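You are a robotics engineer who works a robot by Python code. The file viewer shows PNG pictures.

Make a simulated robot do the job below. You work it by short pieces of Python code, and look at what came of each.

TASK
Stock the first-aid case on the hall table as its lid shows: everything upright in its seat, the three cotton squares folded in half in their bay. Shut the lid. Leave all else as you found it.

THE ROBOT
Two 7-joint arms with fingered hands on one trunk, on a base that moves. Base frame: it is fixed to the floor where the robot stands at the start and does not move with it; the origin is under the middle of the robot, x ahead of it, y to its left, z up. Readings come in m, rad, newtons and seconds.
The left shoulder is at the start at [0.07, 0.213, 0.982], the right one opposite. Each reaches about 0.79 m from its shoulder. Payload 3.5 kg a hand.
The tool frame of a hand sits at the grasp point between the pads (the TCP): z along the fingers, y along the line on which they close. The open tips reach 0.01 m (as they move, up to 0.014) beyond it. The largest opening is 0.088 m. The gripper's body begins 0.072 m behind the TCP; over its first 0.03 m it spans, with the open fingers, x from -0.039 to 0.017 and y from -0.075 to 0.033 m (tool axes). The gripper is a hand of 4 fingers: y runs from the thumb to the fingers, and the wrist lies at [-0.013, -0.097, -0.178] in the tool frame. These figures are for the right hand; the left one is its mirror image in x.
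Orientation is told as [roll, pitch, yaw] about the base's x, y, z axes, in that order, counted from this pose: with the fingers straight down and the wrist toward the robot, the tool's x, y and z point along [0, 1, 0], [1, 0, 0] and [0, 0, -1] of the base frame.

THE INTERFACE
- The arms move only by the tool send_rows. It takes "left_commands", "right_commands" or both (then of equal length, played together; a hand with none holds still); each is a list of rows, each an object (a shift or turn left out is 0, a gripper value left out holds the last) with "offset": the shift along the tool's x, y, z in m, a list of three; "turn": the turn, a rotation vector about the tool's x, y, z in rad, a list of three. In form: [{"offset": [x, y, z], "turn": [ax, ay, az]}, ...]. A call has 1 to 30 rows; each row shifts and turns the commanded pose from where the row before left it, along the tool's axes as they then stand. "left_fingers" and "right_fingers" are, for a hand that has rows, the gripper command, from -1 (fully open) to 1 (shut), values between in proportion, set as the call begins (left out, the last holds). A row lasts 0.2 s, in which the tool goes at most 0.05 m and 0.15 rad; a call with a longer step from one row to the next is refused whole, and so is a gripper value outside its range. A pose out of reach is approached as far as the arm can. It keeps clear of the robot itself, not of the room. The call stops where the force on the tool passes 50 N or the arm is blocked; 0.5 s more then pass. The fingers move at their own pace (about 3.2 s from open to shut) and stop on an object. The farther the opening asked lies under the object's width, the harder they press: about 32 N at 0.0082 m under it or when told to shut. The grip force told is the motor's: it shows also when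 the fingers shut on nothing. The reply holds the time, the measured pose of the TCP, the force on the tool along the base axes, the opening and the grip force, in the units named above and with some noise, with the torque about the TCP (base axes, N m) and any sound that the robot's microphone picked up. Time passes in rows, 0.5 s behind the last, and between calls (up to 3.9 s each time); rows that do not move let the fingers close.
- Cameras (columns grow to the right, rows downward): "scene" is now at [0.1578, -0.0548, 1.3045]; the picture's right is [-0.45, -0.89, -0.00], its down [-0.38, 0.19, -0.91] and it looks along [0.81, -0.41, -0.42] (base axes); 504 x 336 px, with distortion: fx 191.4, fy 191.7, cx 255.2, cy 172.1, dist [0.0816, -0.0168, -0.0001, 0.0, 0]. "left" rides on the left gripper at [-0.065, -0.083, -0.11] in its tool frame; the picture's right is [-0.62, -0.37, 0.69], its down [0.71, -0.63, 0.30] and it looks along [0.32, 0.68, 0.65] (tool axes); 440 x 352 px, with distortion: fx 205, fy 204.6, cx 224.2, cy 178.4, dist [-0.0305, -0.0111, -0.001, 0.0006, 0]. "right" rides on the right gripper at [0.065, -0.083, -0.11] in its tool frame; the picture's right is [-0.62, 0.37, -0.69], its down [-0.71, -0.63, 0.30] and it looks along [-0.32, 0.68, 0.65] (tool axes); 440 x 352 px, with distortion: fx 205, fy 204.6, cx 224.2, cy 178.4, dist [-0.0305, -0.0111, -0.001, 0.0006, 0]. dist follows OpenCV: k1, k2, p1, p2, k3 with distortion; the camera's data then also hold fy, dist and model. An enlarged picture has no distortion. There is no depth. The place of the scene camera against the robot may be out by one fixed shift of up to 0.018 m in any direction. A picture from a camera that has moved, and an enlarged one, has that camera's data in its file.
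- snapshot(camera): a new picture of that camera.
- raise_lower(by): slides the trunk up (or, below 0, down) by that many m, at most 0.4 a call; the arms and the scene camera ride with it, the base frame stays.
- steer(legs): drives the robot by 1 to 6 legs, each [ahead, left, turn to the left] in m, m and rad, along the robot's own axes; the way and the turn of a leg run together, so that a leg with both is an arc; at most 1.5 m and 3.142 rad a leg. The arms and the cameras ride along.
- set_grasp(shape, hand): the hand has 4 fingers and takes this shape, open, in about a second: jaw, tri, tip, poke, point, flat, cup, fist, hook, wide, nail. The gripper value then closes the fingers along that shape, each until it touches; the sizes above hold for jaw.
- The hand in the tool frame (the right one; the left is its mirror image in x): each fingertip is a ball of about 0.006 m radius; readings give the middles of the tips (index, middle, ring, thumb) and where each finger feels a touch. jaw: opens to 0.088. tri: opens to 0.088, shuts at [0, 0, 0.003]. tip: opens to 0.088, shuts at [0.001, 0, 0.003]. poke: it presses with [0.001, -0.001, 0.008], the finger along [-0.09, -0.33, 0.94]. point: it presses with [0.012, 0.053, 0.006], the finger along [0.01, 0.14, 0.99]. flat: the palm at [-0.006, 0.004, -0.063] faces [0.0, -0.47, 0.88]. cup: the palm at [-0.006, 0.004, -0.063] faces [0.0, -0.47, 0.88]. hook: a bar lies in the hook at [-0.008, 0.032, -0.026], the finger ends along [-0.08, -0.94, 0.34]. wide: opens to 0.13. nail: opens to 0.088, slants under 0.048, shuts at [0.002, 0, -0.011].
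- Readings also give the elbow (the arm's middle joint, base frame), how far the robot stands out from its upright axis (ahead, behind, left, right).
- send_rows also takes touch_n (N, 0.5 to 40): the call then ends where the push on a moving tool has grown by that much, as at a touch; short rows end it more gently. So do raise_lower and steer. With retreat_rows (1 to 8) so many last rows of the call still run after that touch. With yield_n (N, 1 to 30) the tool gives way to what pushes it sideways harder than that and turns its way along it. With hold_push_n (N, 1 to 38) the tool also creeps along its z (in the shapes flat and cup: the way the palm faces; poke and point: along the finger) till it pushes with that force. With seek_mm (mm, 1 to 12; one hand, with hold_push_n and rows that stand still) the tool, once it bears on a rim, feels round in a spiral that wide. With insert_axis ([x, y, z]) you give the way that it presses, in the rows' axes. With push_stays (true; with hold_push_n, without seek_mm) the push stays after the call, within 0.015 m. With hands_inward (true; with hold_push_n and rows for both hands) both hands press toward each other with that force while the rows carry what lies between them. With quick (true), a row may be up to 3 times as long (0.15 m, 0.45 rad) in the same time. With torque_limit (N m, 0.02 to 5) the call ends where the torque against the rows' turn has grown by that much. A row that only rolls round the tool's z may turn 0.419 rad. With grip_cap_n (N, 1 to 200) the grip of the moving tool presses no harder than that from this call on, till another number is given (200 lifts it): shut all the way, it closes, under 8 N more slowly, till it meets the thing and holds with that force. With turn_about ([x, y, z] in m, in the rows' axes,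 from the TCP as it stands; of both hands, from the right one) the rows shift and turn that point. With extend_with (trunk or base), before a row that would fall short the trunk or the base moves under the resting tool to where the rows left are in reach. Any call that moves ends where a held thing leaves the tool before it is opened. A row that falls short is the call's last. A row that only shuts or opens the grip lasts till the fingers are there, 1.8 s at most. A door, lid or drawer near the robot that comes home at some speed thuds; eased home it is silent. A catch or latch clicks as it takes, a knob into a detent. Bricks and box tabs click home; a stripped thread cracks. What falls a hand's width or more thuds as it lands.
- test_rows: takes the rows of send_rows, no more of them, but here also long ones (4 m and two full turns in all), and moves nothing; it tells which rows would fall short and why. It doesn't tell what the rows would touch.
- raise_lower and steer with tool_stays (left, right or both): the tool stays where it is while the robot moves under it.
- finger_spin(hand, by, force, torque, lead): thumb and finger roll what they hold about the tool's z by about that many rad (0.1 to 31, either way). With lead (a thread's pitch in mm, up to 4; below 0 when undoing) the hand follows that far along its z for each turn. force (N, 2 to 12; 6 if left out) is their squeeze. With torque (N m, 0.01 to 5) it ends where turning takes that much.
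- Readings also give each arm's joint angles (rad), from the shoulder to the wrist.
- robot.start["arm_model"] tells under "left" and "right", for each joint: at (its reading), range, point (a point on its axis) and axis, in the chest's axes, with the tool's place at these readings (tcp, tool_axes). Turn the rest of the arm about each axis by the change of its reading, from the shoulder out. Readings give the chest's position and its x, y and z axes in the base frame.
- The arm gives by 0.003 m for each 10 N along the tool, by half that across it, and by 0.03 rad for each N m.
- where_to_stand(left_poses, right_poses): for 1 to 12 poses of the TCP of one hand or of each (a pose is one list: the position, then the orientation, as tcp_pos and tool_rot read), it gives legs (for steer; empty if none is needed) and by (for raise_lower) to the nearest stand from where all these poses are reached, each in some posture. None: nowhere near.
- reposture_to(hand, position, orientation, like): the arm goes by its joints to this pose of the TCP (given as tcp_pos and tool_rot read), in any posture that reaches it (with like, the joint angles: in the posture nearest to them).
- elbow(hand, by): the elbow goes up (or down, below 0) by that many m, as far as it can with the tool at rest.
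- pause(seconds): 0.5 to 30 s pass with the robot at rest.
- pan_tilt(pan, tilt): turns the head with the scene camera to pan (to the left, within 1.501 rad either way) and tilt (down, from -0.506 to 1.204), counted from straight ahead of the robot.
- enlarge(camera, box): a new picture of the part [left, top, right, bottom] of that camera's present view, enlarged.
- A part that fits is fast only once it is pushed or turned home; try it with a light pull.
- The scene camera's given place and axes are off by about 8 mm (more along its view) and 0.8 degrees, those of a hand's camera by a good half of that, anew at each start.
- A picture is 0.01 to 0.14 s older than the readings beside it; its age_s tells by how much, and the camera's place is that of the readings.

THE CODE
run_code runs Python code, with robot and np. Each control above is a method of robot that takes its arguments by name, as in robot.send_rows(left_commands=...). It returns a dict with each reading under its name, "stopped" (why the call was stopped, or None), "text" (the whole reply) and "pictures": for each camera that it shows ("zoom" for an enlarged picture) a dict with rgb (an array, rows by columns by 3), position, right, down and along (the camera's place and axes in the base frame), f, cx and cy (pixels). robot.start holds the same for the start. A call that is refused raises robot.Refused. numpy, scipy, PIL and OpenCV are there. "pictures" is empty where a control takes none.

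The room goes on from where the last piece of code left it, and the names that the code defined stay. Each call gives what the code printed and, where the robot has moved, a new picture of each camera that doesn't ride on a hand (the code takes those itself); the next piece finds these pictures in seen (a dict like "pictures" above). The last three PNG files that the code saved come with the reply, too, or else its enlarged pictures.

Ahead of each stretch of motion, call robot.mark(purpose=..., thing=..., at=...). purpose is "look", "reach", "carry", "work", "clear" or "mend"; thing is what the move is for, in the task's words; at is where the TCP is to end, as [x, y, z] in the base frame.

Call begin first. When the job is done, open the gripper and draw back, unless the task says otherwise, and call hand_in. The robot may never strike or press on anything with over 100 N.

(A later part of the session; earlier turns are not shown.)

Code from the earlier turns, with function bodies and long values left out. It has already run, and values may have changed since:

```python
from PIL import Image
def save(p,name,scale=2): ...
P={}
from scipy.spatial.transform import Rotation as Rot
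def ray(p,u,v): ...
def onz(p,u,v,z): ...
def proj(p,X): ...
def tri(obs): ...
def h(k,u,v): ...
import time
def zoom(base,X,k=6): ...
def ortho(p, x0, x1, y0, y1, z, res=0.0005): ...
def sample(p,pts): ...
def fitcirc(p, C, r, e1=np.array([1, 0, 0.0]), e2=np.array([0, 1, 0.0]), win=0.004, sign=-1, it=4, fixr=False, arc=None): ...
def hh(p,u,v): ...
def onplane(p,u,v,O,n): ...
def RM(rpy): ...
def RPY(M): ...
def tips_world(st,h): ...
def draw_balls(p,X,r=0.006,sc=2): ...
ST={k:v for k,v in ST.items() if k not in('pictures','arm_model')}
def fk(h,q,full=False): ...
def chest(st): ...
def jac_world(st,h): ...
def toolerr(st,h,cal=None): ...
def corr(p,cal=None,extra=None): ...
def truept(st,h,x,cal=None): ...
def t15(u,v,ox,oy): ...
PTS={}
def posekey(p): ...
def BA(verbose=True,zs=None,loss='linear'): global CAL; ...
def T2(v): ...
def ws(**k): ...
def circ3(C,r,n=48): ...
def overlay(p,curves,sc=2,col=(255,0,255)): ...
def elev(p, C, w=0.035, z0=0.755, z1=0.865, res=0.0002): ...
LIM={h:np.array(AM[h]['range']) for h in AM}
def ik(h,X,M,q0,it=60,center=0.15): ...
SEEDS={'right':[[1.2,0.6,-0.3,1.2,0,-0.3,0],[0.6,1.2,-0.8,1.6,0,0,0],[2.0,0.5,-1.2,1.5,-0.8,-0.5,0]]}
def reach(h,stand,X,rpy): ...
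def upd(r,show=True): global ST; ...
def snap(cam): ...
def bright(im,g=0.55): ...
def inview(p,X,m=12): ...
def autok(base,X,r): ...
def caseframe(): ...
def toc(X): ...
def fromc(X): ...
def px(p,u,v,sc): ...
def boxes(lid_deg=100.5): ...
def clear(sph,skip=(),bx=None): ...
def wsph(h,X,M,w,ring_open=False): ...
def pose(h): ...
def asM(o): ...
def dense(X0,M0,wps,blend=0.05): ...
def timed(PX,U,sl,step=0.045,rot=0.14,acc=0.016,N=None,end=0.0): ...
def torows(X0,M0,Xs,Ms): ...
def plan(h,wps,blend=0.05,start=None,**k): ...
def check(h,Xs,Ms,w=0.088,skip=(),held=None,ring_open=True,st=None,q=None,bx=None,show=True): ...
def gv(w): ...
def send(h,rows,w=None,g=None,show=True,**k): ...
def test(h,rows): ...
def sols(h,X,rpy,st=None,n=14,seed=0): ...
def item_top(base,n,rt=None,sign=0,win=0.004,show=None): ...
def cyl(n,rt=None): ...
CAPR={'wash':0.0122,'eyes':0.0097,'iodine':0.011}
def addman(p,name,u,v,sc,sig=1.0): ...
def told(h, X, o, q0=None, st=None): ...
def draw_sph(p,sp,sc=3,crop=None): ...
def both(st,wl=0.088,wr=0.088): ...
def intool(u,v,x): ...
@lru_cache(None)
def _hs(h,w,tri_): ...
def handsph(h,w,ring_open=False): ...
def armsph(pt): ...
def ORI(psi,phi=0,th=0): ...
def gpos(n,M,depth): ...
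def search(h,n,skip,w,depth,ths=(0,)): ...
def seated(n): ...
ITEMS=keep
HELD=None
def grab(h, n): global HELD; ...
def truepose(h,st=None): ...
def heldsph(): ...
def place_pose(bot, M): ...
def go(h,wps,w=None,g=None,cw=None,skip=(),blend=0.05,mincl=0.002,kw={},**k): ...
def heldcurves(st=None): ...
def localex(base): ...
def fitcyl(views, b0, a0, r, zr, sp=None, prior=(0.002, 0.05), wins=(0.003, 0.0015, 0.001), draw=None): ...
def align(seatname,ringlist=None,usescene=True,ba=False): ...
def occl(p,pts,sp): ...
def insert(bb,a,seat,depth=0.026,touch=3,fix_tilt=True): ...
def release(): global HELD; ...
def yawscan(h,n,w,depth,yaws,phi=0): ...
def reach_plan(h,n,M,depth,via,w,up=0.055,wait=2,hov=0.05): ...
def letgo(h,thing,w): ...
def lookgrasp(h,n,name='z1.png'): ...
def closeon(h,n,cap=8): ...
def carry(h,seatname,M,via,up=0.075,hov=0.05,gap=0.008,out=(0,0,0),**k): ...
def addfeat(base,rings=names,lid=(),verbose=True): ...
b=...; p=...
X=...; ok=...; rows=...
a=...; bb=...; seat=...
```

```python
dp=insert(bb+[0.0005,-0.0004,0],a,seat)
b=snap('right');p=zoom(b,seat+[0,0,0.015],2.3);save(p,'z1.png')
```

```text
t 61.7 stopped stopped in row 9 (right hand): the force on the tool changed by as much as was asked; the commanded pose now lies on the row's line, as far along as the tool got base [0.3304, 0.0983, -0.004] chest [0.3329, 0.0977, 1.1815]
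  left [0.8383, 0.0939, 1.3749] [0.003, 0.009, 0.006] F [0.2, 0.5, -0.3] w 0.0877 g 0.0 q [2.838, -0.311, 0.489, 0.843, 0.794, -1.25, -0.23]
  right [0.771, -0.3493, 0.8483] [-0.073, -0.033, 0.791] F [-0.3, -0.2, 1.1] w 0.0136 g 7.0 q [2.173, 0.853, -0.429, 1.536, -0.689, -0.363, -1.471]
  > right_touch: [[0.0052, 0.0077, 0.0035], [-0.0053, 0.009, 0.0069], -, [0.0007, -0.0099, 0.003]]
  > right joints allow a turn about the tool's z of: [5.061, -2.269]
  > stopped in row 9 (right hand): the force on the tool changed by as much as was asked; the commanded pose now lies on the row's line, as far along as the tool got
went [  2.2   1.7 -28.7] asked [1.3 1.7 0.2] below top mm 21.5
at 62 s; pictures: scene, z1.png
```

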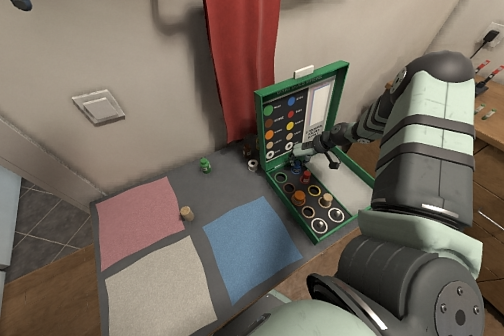

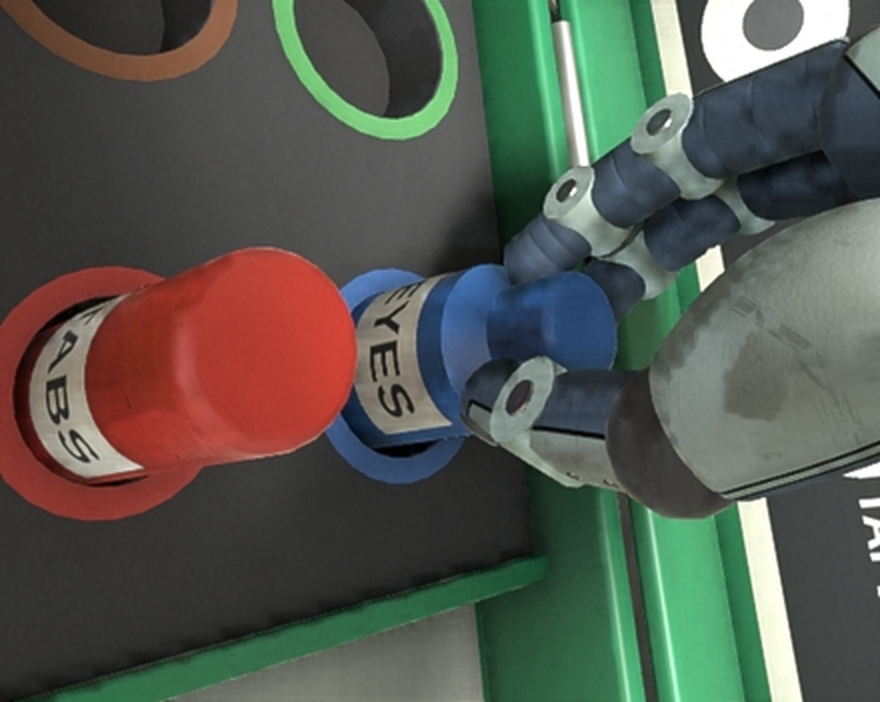

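```python
release();letgo('right','eyes bottle',0.030)
rows,ok,X=reach_plan('right','wash',ORI(0.35),0.0062,[([0.75,-0.30,0.905],ORI(0.7),0.04),([0.775,-0.14,0.91],ORI(0.45),0.06)],0.042,wait=0,up=0.05,hov=0.045)
if ok:
    robot.mark(purpose='reach',thing='wash bottle',at=X.tolist());send('right',rows,w=0.042)
    b,p=lookgrasp('right','wash')
```

```text
14 rows; ik err 0.0 q [ 1.81  0.06  0.17  1.12 -0.05 -0.09 -0.39] elbow [ 0.69 -0.13  1.22] [('wash', -1, 13), ('eyes', 5, 0), ('lidB', 23, 0), ('tabs', 24, 0), ('cB', 26, 0), ('lidL', 30, 4)]
every row is in reach
t 67.1 stopped None base [0.3304, 0.0983, -0.004] chest [0.334, 0.0994, 1.1819]
  left [0.8382, 0.0942, 1.375] [0.001, 0.009, 0.006] F [-0.3, 0.6, -0.7] w 0.0877 g 0.1 q [2.841, -0.314, 0.49, 0.841, 0.794, -1.251, -0.229]
  right [0.9885, -0.0489, 0.841] [-0.004, 0.005, 0.335] F [0.3, 0.1, 0.2] w 0.0406 g 0.0 q [1.833, 0.044, 0.115, 1.162, -0.101, -0.066, -0.347]
  > right joints allow a turn about the tool's z of: [1.222, -0.698]
at 67 s; pictures: scene, z1.png
```

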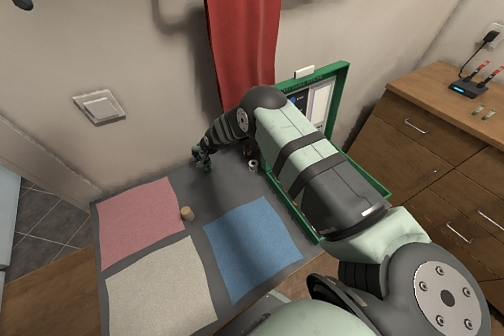

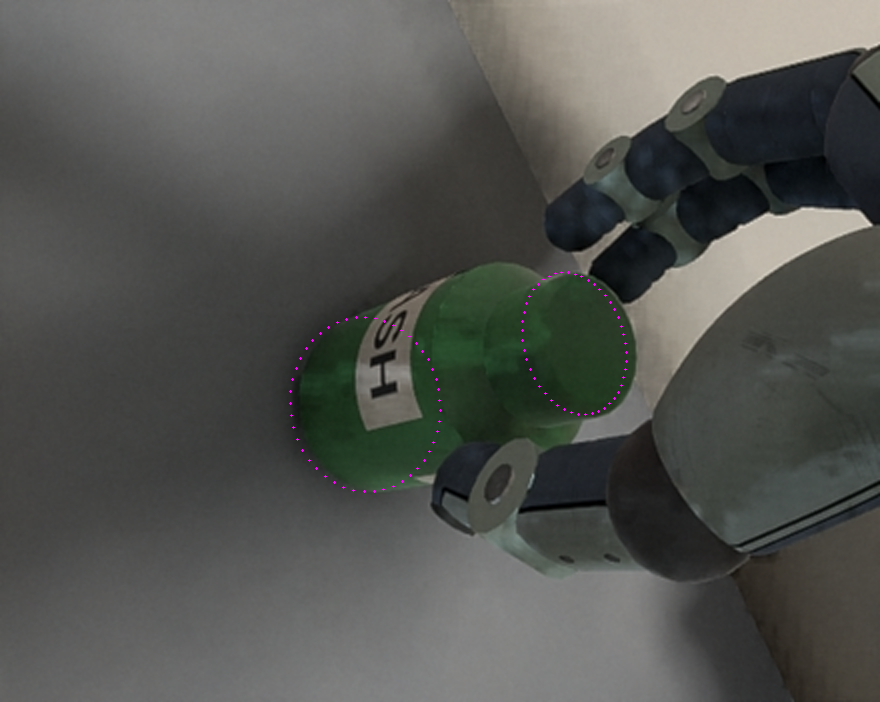

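```python
ITEMS['wash'][3]=0.0675
tc=closeon('right','wash')
rows,ok,X=carry('right','wash',ORI(0.75),[([0.765,-0.135,0.93],ORI(0.55),0.06),([0.745,-0.245,0.93],ORI(0.7),0.03)],up=0.075,hov=0.04,out=(-0.01,0,0))
if ok and ST['right_width']>0.01:
    robot.mark(purpose='carry',thing='wash bottle',at=(X-[0,0,0.031]).tolist());send('right',rows)
    bb,a,seat=align('wash')
```

```text
t 69.0 stopped None base [0.3304, 0.0982, -0.004] chest [0.3336, 0.0994, 1.1819]
  left [0.838, 0.0943, 1.3751] [0.001, 0.009, 0.006] F [-0.3, 0.4, -0.4] w 0.0877 g 0.0 q [2.841, -0.314, 0.49, 0.841, 0.794, -1.251, -0.229]
  right [0.9886, -0.0491, 0.842] [-0.004, 0.002, 0.335] F [0.2, -0.5, 2.4] w 0.0201 g 7.4 q [1.834, 0.044, 0.115, 1.162, -0.103, -0.066, -0.349]
  > left_mean force: [-0.25, 0.51, -0.56]
  > right_mean force: [0.22, -0.2, 0.81]
  > right_touch: [[0.0058, 0.011, 0.0037], [-0.0039, 0.0163, 0.0091], -, [0.0012, -0.0121, 0.0036]]
  > right joints allow a turn about the tool's z of: [1.222, -0.698]
[[0.0088, 0.0157, 0.0025], [-0.0075, 0.017, 0.0037], [-0.0203, -0.0057, -0.0501], [0.0007, -0.0158, 0.0023]]
{'h': 'right', 'n': 'wash', 'r': 0.0187, 'hh': 0.0675, 'bot': array([-0.0001,  0.0003,  0.0634]), 'ax': array([ 0.0031, -0.0008, -1.    ])}
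axis at tips [0.     0.0003 0.0028] touch [[0.0058, 0.011, 0.0037], [-0.0039, 0.0163, 0.0091], None, [0.0012, -0.0121, 0.0036]]
14 rows; ik err 0.0 q [ 2.3   0.67 -0.42  1.81 -0.58 -0.23 -1.35] elbow [ 0.59 -0.31  1.31] [('held-foam', 6, 13), ('held-table', 11, 0), ('held-cB', 19, 13), ('held-cL', 19, 12), ('held-lidB', 26, 12), ('lidL', 29, 13)]
every row is in reach
t 72.9 stopped None base [0.3304, 0.0982, -0.004] chest [0.333, 0.0979, 1.1822]
  left [0.8381, 0.0938, 1.375] [0.003, 0.009, 0.006] F [-0.2, 0.5, 0.0] w 0.0877 g 0.0 q [2.84, -0.311, 0.492, 0.846, 0.796, -1.246, -0.23]
  right [0.7732, -0.2762, 0.8781] [0.002, 0.01, 0.744] F [0.3, -0.2, -0.6] w 0.0195 g 8.3 q [2.314, 0.686, -0.417, 1.794, -0.562, -0.253, -1.361]
  > right_touch: [[0.0063, 0.0111, 0.0032], [-0.0051, 0.0125, 0.006], -, [0.0013, -0.0124, 0.0035]]
  > right joints allow a turn about the tool's z of: [5.236, -2.793]
right [('ring_wash', [1.0, 0.3, 0.0]), ('ring_iodine', [1.0, 0.5, 0.0])]
scene [('ring_wash', [0.5, -0.3, 0.0]), ('ring_iodine', [0.4, -0.1, 0.0]), ('ring_arnica', [0.3, -0.0, 0.0]), ('ring_crepeL', [0.5, 0.1, 0.0])]
fitcyl shift [-1.   0.2] axis [0.047 0.017 0.999] inliers [(18, 43), (29, 48)]
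ex [-0.8 -0.4 -0.1 -0.3  0.5  0.6] bottom minus seat mm [-2.8 -1.2  8.2]
at 73 s; pictures: scene, fit.png
```

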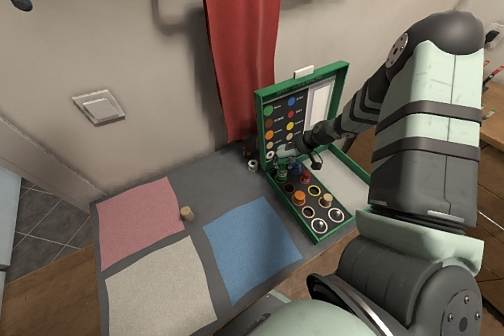

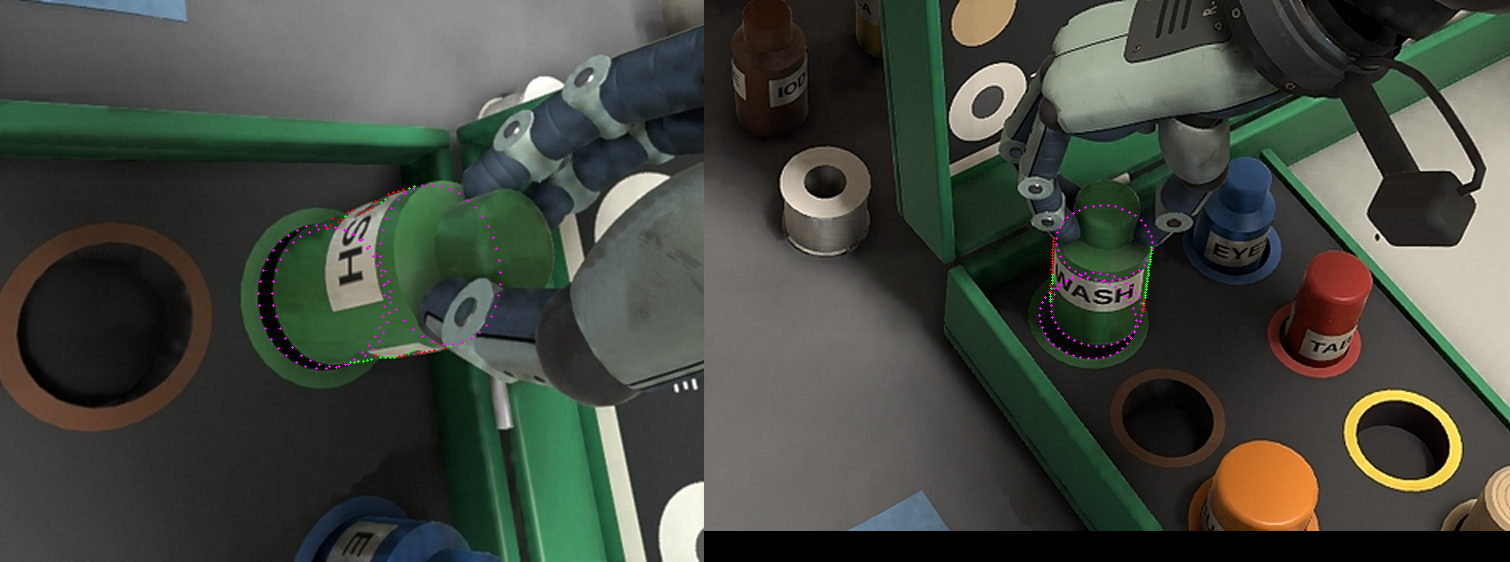

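```python
dp=insert(bb+[0.0007,-0.0003,0],a,seat)
b=snap('right');p=zoom(b,seat+[0,0,0.015],2.3);save(p,'z1.png')
```

```text
t 75.4 stopped stopped in row 9 (right hand): the force on the tool changed by as much as was asked; the commanded pose now lies on the row's line, as far along as the tool got base [0.3304, 0.0982, -0.004] chest [0.3332, 0.0978, 1.1822]
  left [0.8386, 0.0937, 1.3748] [0.003, 0.009, 0.006] F [-0.4, 0.1, 0.0] w 0.0877 g 0.1 q [2.84, -0.311, 0.492, 0.845, 0.796, -1.248, -0.23]
  right [0.7725, -0.2755, 0.8486] [-0.016, -0.033, 0.744] F [0.2, -0.3, 0.0] w 0.0205 g 7.8 q [2.206, 0.749, -0.367, 1.761, -0.604, -0.192, -1.424]
  > right_touch: [[0.0055, 0.011, 0.0025], [-0.006, 0.0129, 0.0063], -, [-0.0006, -0.0126, 0.0035]]
  > right joints allow a turn about the tool's z of: [5.236, -2.793]
  > stopped in row 9 (right hand): the force on the tool changed by as much as was asked; the commanded pose now lies on the row's line, as far along as the tool got
went [ -0.7   0.7 -29.5] asked [-0.9  0.4  0. ] below top mm 21.3
at 75 s; pictures: scene, z1.png
```

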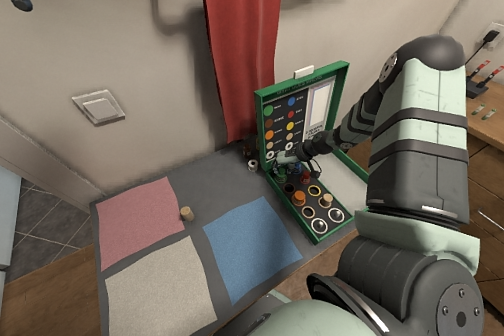

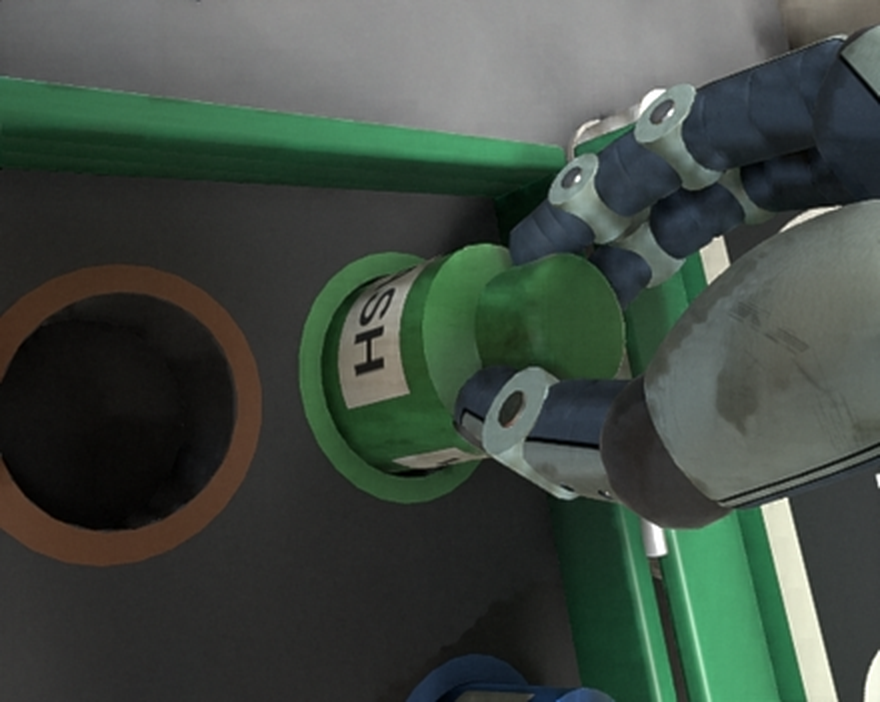

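```python
release();letgo('right','wash bottle',0.034)
rows,ok,X=reach_plan('right','crepe1',ORI(0.7),0.014,[([0.75,-0.20,0.90],ORI(0.7),0.05)],0.05,wait=0,up=0.05,hov=0.055)
if ok:
    robot.mark(purpose='reach',thing='crepe roll',at=X.tolist());send('right',rows,w=0.05)
    b,p=lookgrasp('right','crepe1')
```

```text
13 rows; ik err 0.0 q [ 1.93  0.01  0.46  1.73  0.07  0.31 -0.65] elbow [ 0.69 -0.1   1.26] [('crepe1', 4, 12), ('wash', 7, 0), ('lidL', 21, 0), ('lidB', 23, 0), ('cB', 26, 0), ('cL', 28, 0)]
every row is in reach
t 80.6 stopped None base [0.3304, 0.0983, -0.004] chest [0.3334, 0.0998, 1.182]
  left [0.8383, 0.095, 1.3751] [0.001, 0.009, 0.006] F [-0.1, 0.8, -0.4] w 0.0877 g 0.1 q [2.84, -0.314, 0.492, 0.843, 0.796, -1.25, -0.229]
  right [0.8294, 0.0879, 0.8271] [-0.004, -0.002, 0.686] F [0.2, -0.1, 0.4] w 0.0484 g 0.0 q [1.993, -0.122, 0.286, 1.756, -0.096, 0.333, -0.527]
  > right joints allow a turn about the tool's z of: [1.222, -2.269]
at 81 s; pictures: scene, z1.png
```

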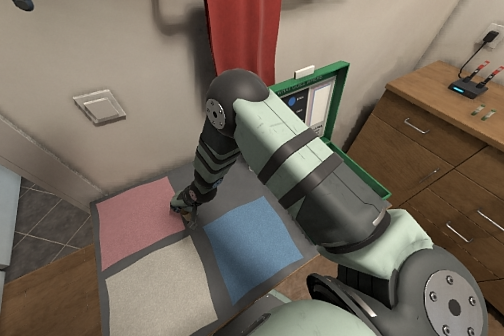

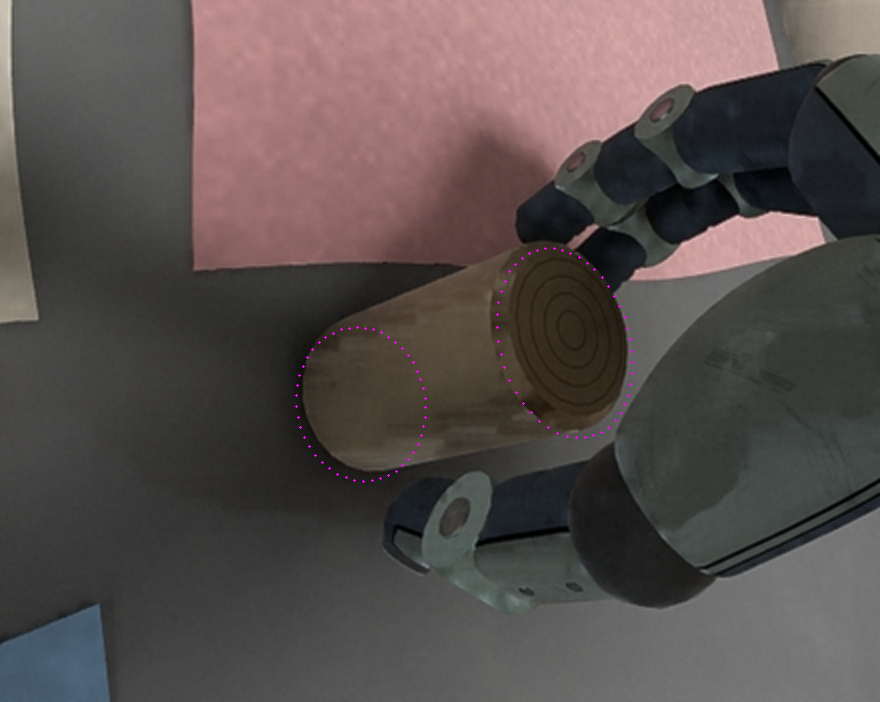

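```python
tc=closeon('right','crepe1')
rows,ok,X=carry('right','crepe1',ORI(1.05),[],up=0.085,hov=0.06)
if ok and ST['right_width']>0.01:
    robot.mark(purpose='carry',thing='crepe roll',at=(X-[0,0,0.031]).tolist());send('right',rows)
    bb,a,seat=align('crepeL')
```

```text
t 82.5 stopped None base [0.3304, 0.0982, -0.004] chest [0.3333, 0.0996, 1.182]
  left [0.8382, 0.0948, 1.3752] [0.001, 0.009, 0.006] F [0.0, 0.6, -0.2] w 0.0877 g 0.1 q [2.84, -0.314, 0.492, 0.843, 0.796, -1.25, -0.229]
  right [0.8292, 0.0878, 0.8273] [-0.004, -0.002, 0.686] F [0.4, -0.2, 0.7] w 0.0248 g 5.9 q [1.993, -0.122, 0.286, 1.758, -0.096, 0.333, -0.527]
  > left_mean force: [0.01, 0.66, -0.3]
  > right_mean force: [0.37, -0.08, 0.42]
  > right_touch: [[0.0069, 0.0139, 0.0042], [-0.005, 0.0123, 0.0038], -, [-0.0006, -0.0171, 0.0034]]
  > right joints allow a turn about the tool's z of: [1.222, -2.269]
[[0.007, 0.0184, 0.0039], [-0.0073, 0.0171, 0.0037], [-0.0206, -0.006, -0.0501], [0.0002, -0.0212, 0.0033]]
{'h': 'right', 'n': 'crepe1', 'r': 0.0158, 'hh': 0.06, 'bot': array([0.0004, 0.0009, 0.0489]), 'ax': array([ 0.003 ,  0.0032, -1.    ])}
axis at tips [0.0006 0.001  0.0036] touch [[0.0069, 0.0139, 0.0042], [-0.005, 0.0123, 0.0038], None, [-0.0006, -0.0171, 0.0034]]
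Traceback (most recent call last):
  File "code54", line 3, in <module>
    rows,ok,X=carry('right','crepe1',ORI(1.05),[],up=0.085,hov=0.06)
              ~~~~~^^^^^^^^^^^^^^^^^^^^^^^^^^^^^^^^^^^^^^^^^^^^^^^^^
  File "code41", line 10, in carry
    X,Mt=place_pose(PTS['ring_'+seatname]+[0,0,gap],M);X0,M0=pose(h)
                    ~~~^^^^^^^^^^^^^^^^^^
KeyError: 'ring_crepe1'
at 82 s; pictures: scene
```

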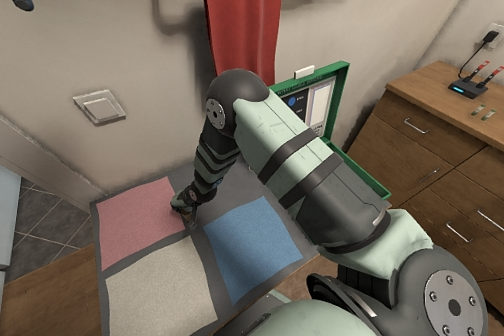

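```python
rows,ok,X=carry('right','crepeL',ORI(1.05),[],up=0.085,hov=0.06)
if ok and ST['right_width']>0.01:
    robot.mark(purpose='carry',thing='crepe roll',at=(X-[0,0,0.031]).tolist());send('right',rows)
    bb,a,seat=align('crepeL')
```

```text
15 rows; ik err 0.0 q [ 2.38  0.73 -0.87  2.15 -0.79 -0.32 -2.  ] elbow [ 0.56 -0.33  1.32] [('held-foam', 6, 14), ('held-table', 12, 0), ('held-cL', 22, 13), ('held-burns', 29, 14), ('burns', 30, 14), ('cL', 31, 14)]
every row is in reach
t 86.6 stopped None base [0.3304, 0.0983, -0.004] chest [0.3327, 0.0979, 1.1822]
  left [0.8382, 0.0941, 1.375] [0.003, 0.009, 0.006] F [0.1, 0.2, -0.5] w 0.0877 g 0.0 q [2.838, -0.311, 0.492, 0.845, 0.794, -1.246, -0.23]
  right [0.6064, -0.2706, 0.865] [0.009, 0.009, 1.044] F [0.2, -0.4, 0.1] w 0.0251 g 5.7 q [2.538, 0.805, -0.843, 2.15, -0.59, -0.351, -2.023]
  > right_touch: [[0.0071, 0.0145, 0.0035], [-0.005, 0.0136, 0.0046], -, [0.0, -0.0161, 0.0018]]
  > right joints allow a turn about the tool's z of: [1.047, -1.745]
right [('ring_crepeL', [-0.1, 0.9, 0.0]), ('ring_tapeL', [-0.1, 1.0, 0.0]), ('ring_arnica', [-0.3, 1.1, 0.0]), ('ring_tapeR', [-0.1, 1.0, 0.0])]
scene [('ring_crepeL', [0.4, 0.4, 0.0]), ('ring_tapeL', [0.5, 0.4, 0.0]), ('ring_tapeR', [0.3, 0.3, 0.0])]
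fitcyl shift [-3.  -0.7] axis [-0.005  0.024  1.   ] inliers [(25, 31), (23, 26)]
ex [-0.  -0.8  0.2 -0.9 -0.2 -0.5] bottom minus seat mm [-1.  -3.4 10.1]
at 87 s; pictures: scene, fit.png
```

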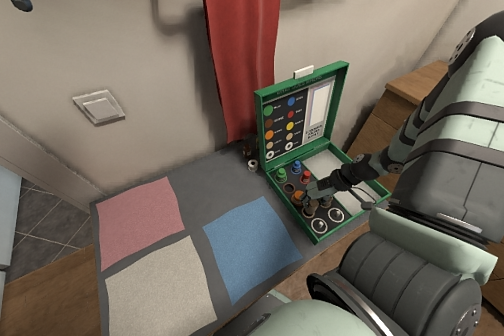

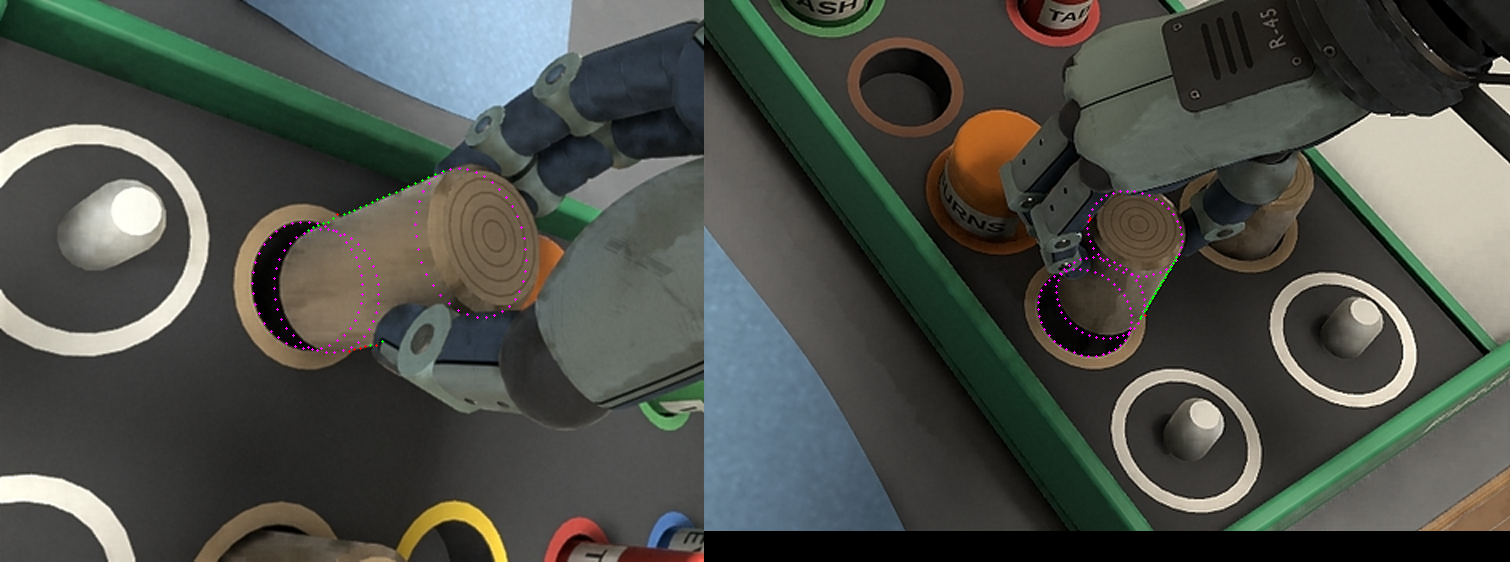

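```python
dp=insert(bb+[0.0008,-0.0001,0],np.array([0,0.015,1]),seat)
b=snap('right');p=zoom(b,seat+[0,0,0.015],2.3);save(p,'z1.png')
```

```text
t 89.0 stopped stopped in row 8 (right hand): the force on the tool changed by as much as was asked; the commanded pose now lies on the row's line, as far along as the tool got base [0.3304, 0.0982, -0.004] chest [0.3327, 0.0978, 1.1822]
  left [0.8383, 0.0939, 1.3749] [0.003, 0.009, 0.006] F [-0.1, 0.4, -0.6] w 0.0877 g 0.0 q [2.836, -0.311, 0.49, 0.843, 0.794, -1.246, -0.23]
  right [0.6058, -0.2674, 0.8329] [0.009, 0.009, 1.044] F [0.0, -0.7, 1.0] w 0.0254 g 7.4 q [2.426, 0.892, -0.742, 2.101, -0.56, -0.295, -2.056]
  > right_touch: [[0.0067, 0.0144, 0.0029], [-0.0056, 0.0124, 0.0025], -, [0.0006, -0.0176, 0.0017]]
  > right joints allow a turn about the tool's z of: [1.571, -1.92]
  > stopped in row 8 (right hand): the force on the tool changed by as much as was asked; the commanded pose now lies on the row's line, as far along as the tool got
went [ -0.6   3.2 -32.1] asked [0.2 3.5 0. ] below top mm 22.0
at 89 s; pictures: scene, z1.png
```

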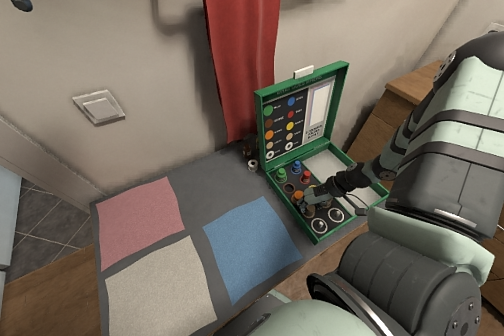

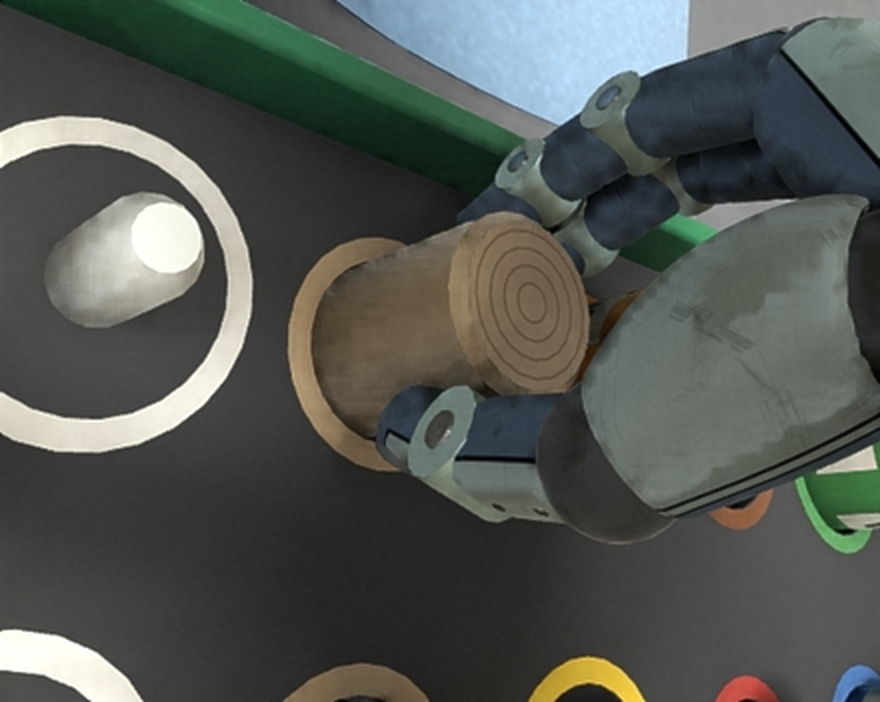

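```python
BA(False);CO,CM=caseframe();ZT=CO[2]-0.030;ZH=CO[2]-0.0215;BX=boxes();print(CO)
release()
for n in['tape1','iodine']: ITEMS[n][:2]=PTS['top_'+{'iodine':'iod'}.get(n,n)][:2].tolist()
ITEMS['tape2'][:2]=onz(*px(P['h1b'],750,858,2.5),ZT+0.03)[:2].tolist();ITEMS['arnica'][:2]=onz(*px(P['h1b'],812,312,2.5),ZT+0.058)[:2].tolist()
for n in['tape1','iodine','arnica','tape2']: ITEMS[n][4]=ZT;print(n,np.round(ITEMS[n],4))
def stst(stand):
    bx,by,th,dz=stand;return {'chest position':[bx+0.002,by,0.982+dz],'chest axes':Rot.from_euler('z',th).as_matrix().T.tolist()}
def bodyclear(pt):
    # rough: elbow and forearm against head and trunk (chest frame)
    o=[]
    for a,b in((pt[1]*0.4+pt[3]*0.6,pt[3]),(pt[3],pt[5])):
        for t in(0,0.5,1): o.append(a+(b-a)*t)
    o=np.array(o);dh=np.linalg.norm(o-[0.08,0,0.28],axis=1).min()-0.19
    dt=(np.hypot(o[:,0]-0.02,o[:,1]*0.85)+np.maximum(o[:,2]-0.1,0)*2).min()-0.17
    return min(dh,dt)
def armscore(h,stand,X,M,skip=(),seeds=None):
    c,C=chest(stst(stand));best=(-9,None,None)
    for s in seeds or SEEDS[h]:
        q,e,pt=ik(h,C.T@(X-c),C.T@M,s,it=30)
        lo,hi=LIM[h].T;mg=np.minimum(q-lo,hi-q).min()
        if e>0.002: sc=-e
        else:
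            cl=min(clear(armsph(c+pt@C.T),skip).values());sc=min(mg,cl*10,bodyclear(pt)*10,(q[3]-0.35))
        if sc>best[0]: best=(sc,q,c+C@pt[3])
        if sc>0.25: break
    return best
CAND={}
for n,skip,w,d in[('tape1',[],0.05,0.011),('iodine',['tape1'],0.036,0.007),('arnica',['tape1','iodine'],0.046,0.012),('tape2',['tape1','iodine','arnica'],0.05,0.011)]:
    for h_ in['right','left']:
        CAND[n,h_]=[a for a in search(h_,n,skip,w,d) if a[0]>0.007 and abs(a[2])<=70]
DEP={'tape1':0.011,'iodine':0.007,'arnica':0.012,'tape2':0.011}
t=time.time()
for h_,stand in[('right',(0.33,0.098,0,0.2)),('right',(0.38,0.25,0,0.15)),('right',(0.36,0.35,-0.3,0.1)),('left',(0.33,0.098,0,0.1)),('left',(0.38,-0.1,0,0.1)),('left',(0.36,0.05,-0.5,0.1))]:
    print(h_,stand)
    for n in DEP:
        o=[]
        for a in CAND[n,h_]:
            M=ORI(np.radians(a[1]),np.radians(a[2]));s=armscore(h_,stand,gpos(n,M,DEP[n]),M)
            if s[0]>0.08: o.append((a[1],a[2],round(a[0]*1000),round(float(s[0]),2)))
        print('  ',n,o[:14])
print(time.time()-t)
```

```text
[ 0.6621 -0.3062  0.8084]
tape1 [ 0.8948 -0.2161  0.0197  0.03    0.7784]
iodine [ 0.9639 -0.2286  0.0167  0.068   0.7784]
arnica [ 0.9734 -0.297   0.0167  0.058   0.7784]
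tape2 [ 0.8823 -0.3193  0.0197  0.03    0.7784]
right (0.33, 0.098, 0, 0.2)
   tape1 [(0, -30, 13, 0.36), (-80, -20, 13, 0.19), (0, -40, 13, 0.29), (10, -40, 13, 0.33), (-70, -10, 12, 0.32), (-10, -50, 12, 0.16), (0, -50, 12, 0.21), (10, -50, 12, 0.26), (20, -50, 12, 0.29), (-10, -40, 11, 0.24), (10, -30, 11, 0.4), (-10, -30, 11, 0.33), (-60, -10, 10, 0.35), (-80, -10, 10, 0.29)]
   iodine [(-120, 60, 24, 0.14), (-110, 70, 19, 0.14), (-110, 50, 19, 0.29), (-110, 60, 18, 0.25), (-100, 40, 17, 0.44), (-120, 50, 15, 0.18), (40, -70, 14, 0.19), (-100, 50, 12, 0.37), (-100, 70, 11, 0.33), (-90, 40, 11, 0.54), (-100, 60, 10, 0.25), (-90, 30, 9, 0.48), (30, -70, 9, 0.2), (40, -60, 8, 0.25)]
   arnica []
   tape2 [(-60, -40, 13, 0.19), (-50, -50, 12, 0.18)]
right (0.38, 0.25, 0, 0.15)
   tape1 [(0, -30, 13, 0.58), (-80, -20, 13, 0.32), (0, -40, 13, 0.48), (10, -40, 13, 0.52), (-70, -10, 12, 0.6), (-10, -50, 12, 0.37), (0, -50, 12, 0.41), (10, -50, 12, 0.43), (20, -50, 12, 0.44), (-10, -40, 11, 0.45), (10, -30, 11, 0.5), (-10, -30, 11, 0.54), (-60, -10, 10, 0.62), (-80, -10, 10, 0.56)]
   iodine [(-120, 70, 26, 0.18), (-130, 70, 26, 0.22), (-120, 60, 24, 0.44), (-140, 70, 22, 0.23), (-130, 60, 22, 0.41), (-110, 70, 19, 0.25), (-110, 50, 19, 0.47), (-110, 60, 18, 0.32), (-140, 60, 17, 0.33), (-100, 40, 17, 0.7), (-120, 50, 15, 0.39), (40, -70, 14, 0.29), (-100, 50, 12, 0.62), (-100, 70, 11, 0.71)]
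   arnica [(-120, 70, 13, 0.38), (-120, 60, 9, 0.42)]
   tape2 [(-60, -40, 13, 0.19), (-50, -50, 12, 0.25)]
right (0.36, 0.35, -0.3, 0.1)
   tape1 [(0, -30, 13, 0.5), (0, -40, 13, 0.41), (10, -40, 13, 0.46), (-70, -10, 12, 0.23), (-10, -50, 12, 0.29), (0, -50, 12, 0.33), (10, -50, 12, 0.38), (20, -50, 12, 0.42), (-10, -40, 11, 0.36), (10, -30, 11, 0.5), (-10, -30, 11, 0.45), (-60, -10, 10, 0.37), (-10, -20, 9, 0.44), (-20, -50, 9, 0.25)]
   iodine [(-120, 60, 24, 0.19), (-110, 70, 19, 0.48), (-110, 50, 19, 0.35), (-110, 60, 18, 0.45), (-100, 40, 17, 0.4), (-120, 50, 15, 0.15), (40, -70, 14, 0.39), (-100, 50, 12, 0.57), (-100, 70, 11, 0.67), (-90, 40, 11, 0.54), (-100, 60, 10, 0.65), (-90, 30, 9, 0.32), (30, -70, 9, 0.34), (40, -60, 8, 0.27)]
   arnica []
   tape2 []
left (0.33, 0.098, 0, 0.1)
   tape1 []
   iodine []
   arnica []
   tape2 []
left (0.38, -0.1, 0, 0.1)
   tape1 [(-90, 0, 15, 0.39), (-80, 0, 14, 0.26), (-100, 0, 14, 0.29), (0, -30, 13, 0.39), (0, -40, 13, 0.5), (10, -40, 13, 0.44), (-10, -50, 12, 0.61), (0, -50, 12, 0.59), (10, -50, 12, 0.54), (20, -50, 12, 0.48), (-10, -40, 11, 0.53), (-110, 0, 11, 0.12), (-170, 50, 11, 0.08), (-70, 0, 11, 0.27)]
   iodine [(-120, 60, 26, 0.28), (-110, 50, 25, 0.24), (-130, 70, 24, 0.38), (-120, 70, 24, 0.3), (-140, 70, 22, 0.54), (-120, 50, 22, 0.24), (-130, 60, 22, 0.29), (-100, 50, 22, 0.23), (-110, 60, 22, 0.27), (-110, 70, 20, 0.29), (-100, 40, 19, 0.23), (-110, 40, 18, 0.25), (-90, 40, 18, 0.21), (-120, 40, 18, 0.25)]
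   arnica [(-120, 60, 22, 0.24), (-130, 60, 21, 0.31), (-120, 50, 18, 0.12), (-110, 40, 13, 0.08), (-110, 50, 12, 0.1), (-120, 40, 12, 0.09), (-130, 50, 10, 0.12), (-140, 70, 9, 0.24), (-130, 70, 9, 0.4), (-120, 70, 9, 0.41)]
   tape2 []
left (0.36, 0.05, -0.5, 0.1)
   tape1 [(-90, 0, 15, 0.45), (-80, 0, 14, 0.47), (-100, 0, 14, 0.29), (0, -30, 13, 0.51), (0, -40, 13, 0.63), (10, -40, 13, 0.54), (-10, -50, 12, 0.8), (0, -50, 12, 0.74), (10, -50, 12, 0.67), (20, -50, 12, 0.52), (-10, -40, 11, 0.7), (-110, 0, 11, 0.12), (-170, 50, 11, 0.35), (-70, 0, 11, 0.46)]
   iodine [(-120, 60, 26, 0.33), (-110, 50, 25, 0.37), (-130, 70, 24, 0.27), (-120, 70, 24, 0.47), (-140, 70, 22, 0.29), (-120, 50, 22, 0.41), (-130, 60, 22, 0.41), (-100, 50, 22, 0.33), (-110, 60, 22, 0.28), (-110, 70, 20, 0.41), (-100, 40, 19, 0.37), (-110, 40, 18, 0.41), (-90, 40, 18, 0.33), (-120, 40, 18, 0.45)]
   arnica [(-120, 60, 22, 0.33), (-130, 60, 21, 0.29), (-120, 50, 18, 0.29), (-110, 40, 13, 0.25), (-110, 50, 12, 0.27), (-120, 40, 12, 0.15), (-130, 50, 10, 0.12), (-140, 70, 9, 0.24), (-130, 70, 9, 0.39), (-120, 70, 9, 0.34), (-100, 30, 7, 0.1)]
   tape2 []
15.495231866836548
at 89 s; pictures: none, as the robot has not moved
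```

```python
def pickcl(h,n,M,w,d,skip):
    cl=clear(wsph(h,gpos(n,M,d),M,w,True),skip+[n]);cl['table']+=0.004;k=min(cl,key=cl.get);return cl[k],k
def seatcl(h,n,M,w,d,lift=0.002):
    keep=ITEMS[n];ITEMS[n]=seated(n);X=gpos(n,M,d)+[0,0,lift];cl=clear(wsph(h,X,M,w,True),[n]);ITEMS[n]=keep;k=min(cl,key=cl.get);return cl[k],k,X
cur=(0.33,0.098,0,0.2)
def seatscan(h,n,phi,th,w,d,stands,lift=0.002,step=15):
    for psi in range(-180,180,step):
        M=ORI(*np.radians([psi,phi,th]));c_,k,X=seatcl(h,n,M,w,d,lift)
        if c_>0.001: print('    seat psi',psi,round(c_*1000),k,[round(float(armscore(h,s,X,M)[0]),2) for s in stands])
stands=[cur,(0.38,0.25,0,0.15),(0.36,0.2,0,0.2)]
for n,h_,phi,w,d,lift in[('tape1','right',-30,0.046,0.011,0.004),('tape1','right',-10,0.046,0.011,0.004),('tape2','right',-42,0.046,0.011,0.004),('iodine','right',40,0.028,0.007,0.002),('arnica','right',62,0.04,0.011,0.004)]:
    print(n,phi);seatscan(h_,n,phi,0,w,d,stands,lift)
for n,h_,w,d,skip,rg in[('arnica','right',0.046,0.011,['tape1','iodine','tape2'],((-150,-80),(20,75))),('tape2','right',0.05,0.011,['tape1','iodine'],((-90,-30),(-65,-15)))]:
    for th in[-20,-10,0,10,20]:
        o=[]
        for psi in range(*rg[0],5):
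            for phi in range(*rg[1],5):
                c_,k=pickcl(h_,n,ORI(*np.radians([psi,phi,th])),w,d,skip);o.append((round(c_*1000),psi,phi,k))
        o.sort(reverse=True);print(n,th,o[:5],'low tilt',[a for a in o if abs(a[2])<=45][:2])
```

```text
tape1 -30
    seat psi -135 5 cF [0.52, 0.66, 0.66]
    seat psi -120 9 cL [0.44, 0.53, 0.55]
    seat psi -105 6 cL [0.36, 0.4, 0.43]
    seat psi -90 5 cL [0.27, 0.28, 0.32]
    seat psi -75 7 cL [0.17, 0.17, 0.22]
    seat psi -60 5 crepe1 [0.08, 0.08, 0.13]
    seat psi 30 2 cF [-0.03, 0.04, 0.09]
    seat psi 45 6 cF [0.02, 0.05, 0.12]
    seat psi 60 4 cL [0.05, 0.05, 0.15]
    seat psi 75 4 cL [0.04, 0.06, 0.18]
    seat psi 90 5 cL [0.11, 0.08, 0.21]
    seat psi 105 7 cL [-0.01, 0.1, 0.14]
    seat psi 120 4 cF [0.06, 0.11, 0.08]
tape1 -10
    seat psi -135 3 cF [0.27, 0.38, 0.38]
    seat psi -120 8 cF [0.2, 0.28, 0.29]
    seat psi -105 6 cL [0.12, 0.2, 0.2]
    seat psi -90 5 cL [0.04, 0.12, 0.13]
    seat psi -75 7 cL [-0.03, 0.08, 0.08]
    seat psi -60 10 cL [-0.07, 0.06, 0.05]
    seat psi -45 6 crepe1 [-0.1, 0.08, 0.06]
    seat psi 30 2 cF [0.09, 0.21, 0.36]
    seat psi 45 7 cF [0.17, 0.19, 0.27]
    seat psi 60 6 cL [0.26, 0.21, 0.26]
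    seat psi 75 5 cL [0.33, 0.23, 0.27]
    seat psi 90 6 cL [0.34, 0.24, 0.27]
    seat psi 105 6 cL [0.33, 0.24, 0.26]
    seat psi 120 6 cF [0.2, 0.22, 0.23]
    seat psi 135 1 cF [0.14, 0.21, 0.34]
tape2 -42
    seat psi -120 5 crepe2 [0.75, 0.81, 0.82]
    seat psi -105 11 crepe2 [0.63, 0.79, 0.79]
    seat psi -90 12 foam [0.5, 0.61, 0.63]
    seat psi -75 10 crepe2 [0.38, 0.46, 0.49]
    seat psi 30 2 cF [-0.03, -0.01, -0.01]
    seat psi 45 5 cF [-0.0, -0.02, -0.01]
    seat psi 60 9 cF [0.04, -0.08, -0.01]
    seat psi 75 12 foam [0.05, -0.17, -0.02]
    seat psi 90 11 cF [0.06, -0.29, 0.04]
    seat psi 105 6 cF [0.05, 0.17, 0.02]
    seat psi 120 2 cF [0.09, 0.08, 0.27]
iodine 40
    seat psi -180 9 wash [0.22, 0.33, 0.28]
    seat psi -165 9 burns [0.25, 0.37, 0.31]
    seat psi -150 9 burns [0.27, 0.41, 0.33]
    seat psi -135 11 burns [0.28, 0.39, 0.33]
    seat psi -120 13 burns [0.27, 0.28, 0.31]
    seat psi -105 13 burns [0.25, 0.23, 0.3]
    seat psi -90 13 burns [0.21, 0.24, 0.26]
    seat psi -75 14 burns [0.17, 0.33, 0.33]
    seat psi -60 16 burns [0.23, 0.38, 0.43]
    seat psi -45 15 wash [0.32, 0.33, 0.45]
    seat psi -30 11 tabs [0.45, 0.31, 0.45]
    seat psi -15 10 wash [0.57, 0.32, 0.47]
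    seat psi 0 8 wash [0.58, 0.37, 0.52]
    seat psi 15 3 wash [0.59, 0.58, 0.6]
    seat psi 30 2 wash [0.58, 0.55, 0.62]
    seat psi 45 2 wash [0.57, 0.33, 0.46]
    seat psi 60 2 wash [0.47, 0.15, 0.3]
    seat psi 75 2 wash [0.13, 0.02, 0.13]
    seat psi 165 7 wash [0.13, 0.13, 0.13]
arnica 62
    seat psi -15 1 crepe2 [0.44, 0.31, 0.44]
    seat psi 0 7 crepe2 [0.51, -0.19, -0.11]
    seat psi 15 2 tabs [0.45, -0.43, -0.18]
arnica -20 [(20, -100, 70, 'lidL'), (17, -100, 65, 'towel'), (13, -105, 70, 'towel'), (11, -95, 60, 'lidL'), (11, -95, 55, 'towel')] low tilt [(3, -85, 40, 'lidL'), (3, -90, 45, 'towel')]
arnica -10 [(20, -110, 70, 'lidL'), (16, -110, 65, 'towel'), (13, -115, 70, 'towel'), (10, -105, 60, 'lidP'), (9, -105, 70, 'lidL')] low tilt [(0, -95, 45, 'lidL'), (-1, -100, 45, 'towel')]
arnica 0 [(19, -120, 70, 'lidP'), (18, -120, 65, 'towel'), (15, -125, 70, 'towel'), (9, -115, 60, 'lidL'), (9, -115, 55, 'towel')] low tilt [(0, -105, 45, 'lidP'), (-3, -100, 40, 'lidL')]
arnica 10 [(18, -130, 70, 'lidP'), (18, -135, 70, 'towel'), (17, -130, 65, 'lidL'), (13, -130, 60, 'towel'), (11, -135, 65, 'towel')] low tilt [(0, -120, 45, 'towel'), (-1, -115, 45, 'lidP')]
arnica 20 [(22, -145, 70, 'towel'), (17, -140, 70, 'lidL'), (16, -140, 65, 'lidL'), (16, -145, 65, 'towel'), (15, -140, 60, 'lidL')] low tilt [(2, -130, 45, 'lidP'), (1, -135, 45, 'towel')]
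tape2 -20 [(9, -70, -45, 'table'), (9, -75, -45, 'table'), (8, -70, -40, 'lidP'), (8, -75, -35, 'table'), (8, -75, -40, 'table')] low tilt [(9, -70, -45, 'table'), (9, -75, -45, 'table')]
tape2 -10 [(12, -65, -40, 'lidP'), (12, -65, -45, 'arnica'), (12, -70, -40, 'table'), (12, -75, -35, 'table'), (11, -60, -45, 'lidL')] low tilt [(12, -65, -40, 'lidP'), (12, -65, -45, 'arnica')]
tape2 0 [(13, -60, -40, 'table'), (13, -65, -35, 'table'), (11, -55, -40, 'lidP'), (10, -55, -45, 'arnica'), (10, -60, -35, 'lidP')] low tilt [(13, -60, -40, 'table'), (13, -65, -35, 'table')]
tape2 10 [(9, -55, -35, 'table'), (8, -40, -40, 'lidP'), (8, -45, -40, 'table'), (8, -50, -40, 'table'), (7, -35, -45, 'arnica')] low tilt [(9, -55, -35, 'table'), (8, -40, -40, 'lidP')]
tape2 20 [(4, -35, -40, 'table'), (4, -40, -35, 'table'), (4, -40, -40, 'table'), (4, -45, -30, 'table'), (4, -45, -35, 'table')] low tilt [(4, -35, -40, 'table'), (4, -40, -35, 'table')]
at 89 s; pictures: none, as the robot has not moved
```

```python
def D(*a): return ORI(*np.radians(a))
def trypath(h,wp,w,skip=(),full=False):
    rows,Xs,Ms=plan(h,wp);dv=toolerr(ST,h)[0]
    q=check(h,Xs+dv,Ms,w=w,skip=skip,held=heldsph() if HELD and HELD['h']==h else None,ring_open=True)
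    t=robot.test_rows(**{h+'_commands':rows[:30]})['text'];print('   ',t.split('\n')[0]);return rows,t.startswith('every')
X0,M0=pose('right')
for psi,phi in[(-80,-20),(-70,-15),(0,-32)]:
    M=D(psi,phi);X,Mt=told('right',gpos('tape1',M,0.011),M)
    wp=[(X0+[0,0,0.06],M0,0.03),([0.76,-0.13,0.92],D((60+psi)/2-10,phi/2),0.08),(X+[0.005,0.06,0.05],Mt,0.03),(X+[0.006,0.002,0.033],Mt,0.012),(X,Mt)]
    print(psi,phi);trypath('right',wp,0.05,skip=['crepe1'])
Image.fromarray(np.zeros((8,8,3),np.uint8)).save('o.png')
```

```text
-80 -20
24 rows; ik err 0.0 q [ 1.38 -0.17 -0.38  0.49  0.75 -1.11  0.83] elbow [ 0.68 -0.08  1.1 ] [('tape1', -1, 23), ('cL', 11, 0), ('iodine', 14, 23), ('table', 15, 23), ('burns', 17, 0), ('towel', 18, 21)]
    every row is in reach
-70 -15
23 rows; ik err 0.0 q [ 1.59 -0.09  0.06  0.86  0.93 -0.56  0.65] elbow [ 0.69 -0.09  1.16] [('tape1', -2, 22), ('cL', 11, 0), ('table', 15, 22), ('iodine', 16, 22), ('lidL', 17, 22), ('lidP', 17, 22)]
    every row is in reach
0 -32
15 rows; ik err 0.0 q [ 1.81  0.06  0.13  1.53  0.59  0.42 -0.22] elbow [ 0.69 -0.13  1.22] [('tape1', 2, 14), ('iodine', 7, 12), ('cL', 11, 0), ('table', 12, 14), ('lidL', 12, 13), ('lidP', 12, 13)]
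    every row is in reach
at 89 s; pictures: scene, o.png
```

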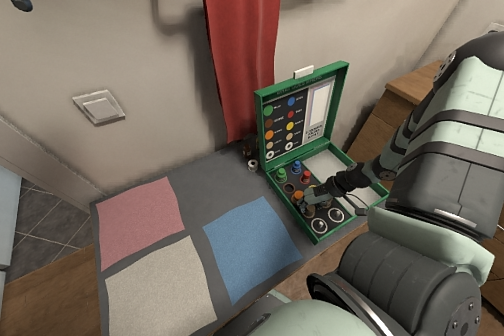

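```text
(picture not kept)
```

```python
letgo('right','crepe roll',0.039)
X0,M0=pose('right');M=D(-70,-15);X,Mt=told('right',gpos('tape1',M,0.011),M)
wp=[(X0+[0,0,0.06],M0,0.03),([0.76,-0.13,0.92],D(-15,-7),0.08),(X+[0.005,0.05,0.05],Mt,0.03),(X+[0.006,0.002,0.033],Mt)]
rows,ok=trypath('right',wp,0.054,skip=['crepe1'])
if ok:
    robot.mark(purpose='reach',thing='tape roll',at=X.tolist());send('right',rows,w=0.054)
    b=snap('right');cv=sum([cyl(n,CAPR.get(n)) for n in['tape1','tape2','iodine','arnica']],[])
    q=corr(b);q['rgb']=bright(q['rgb'],0.75);Image.fromarray(overlay(q,cv,2.5)).save('right.png')
    p=zoom(b,[*ITEMS['tape1'][:2],0.80],3);Image.fromarray(overlay(corr(p),cv,2)).save('z1.png')
```

```text
22 rows; ik err 0.0 q [ 1.68 -0.09  0.06  0.91  0.95 -0.58  0.62] elbow [ 0.7  -0.09  1.18] [('cL', 10, 0), ('burns', 18, 0), ('lidL', 18, 21), ('lidP', 18, 21), ('iodine', 18, 20), ('tape1', 20, 21)]
    every row is in reach
t 95.4 stopped None base [0.3304, 0.0983, -0.004] chest [0.3339, 0.0994, 1.1831]
  left [0.8382, 0.0946, 1.3751] [0.001, 0.009, 0.006] F [-0.2, 0.5, -0.6] w 0.0877 g 0.1 q [2.843, -0.311, 0.497, 0.85, 0.799, -1.244, -0.23]
  right [0.8995, -0.22, 0.8353] [-0.265, -0.003, -1.236] F [0.3, 0.0, 0.4] w 0.0524 g 0.0 q [1.723, -0.129, -0.047, 1.026, 0.792, -0.613, 0.766]
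  > right joints allow a turn about the tool's z of: [0.524, -2.443]
at 95 s; pictures: scene, right.png, z1.png
```

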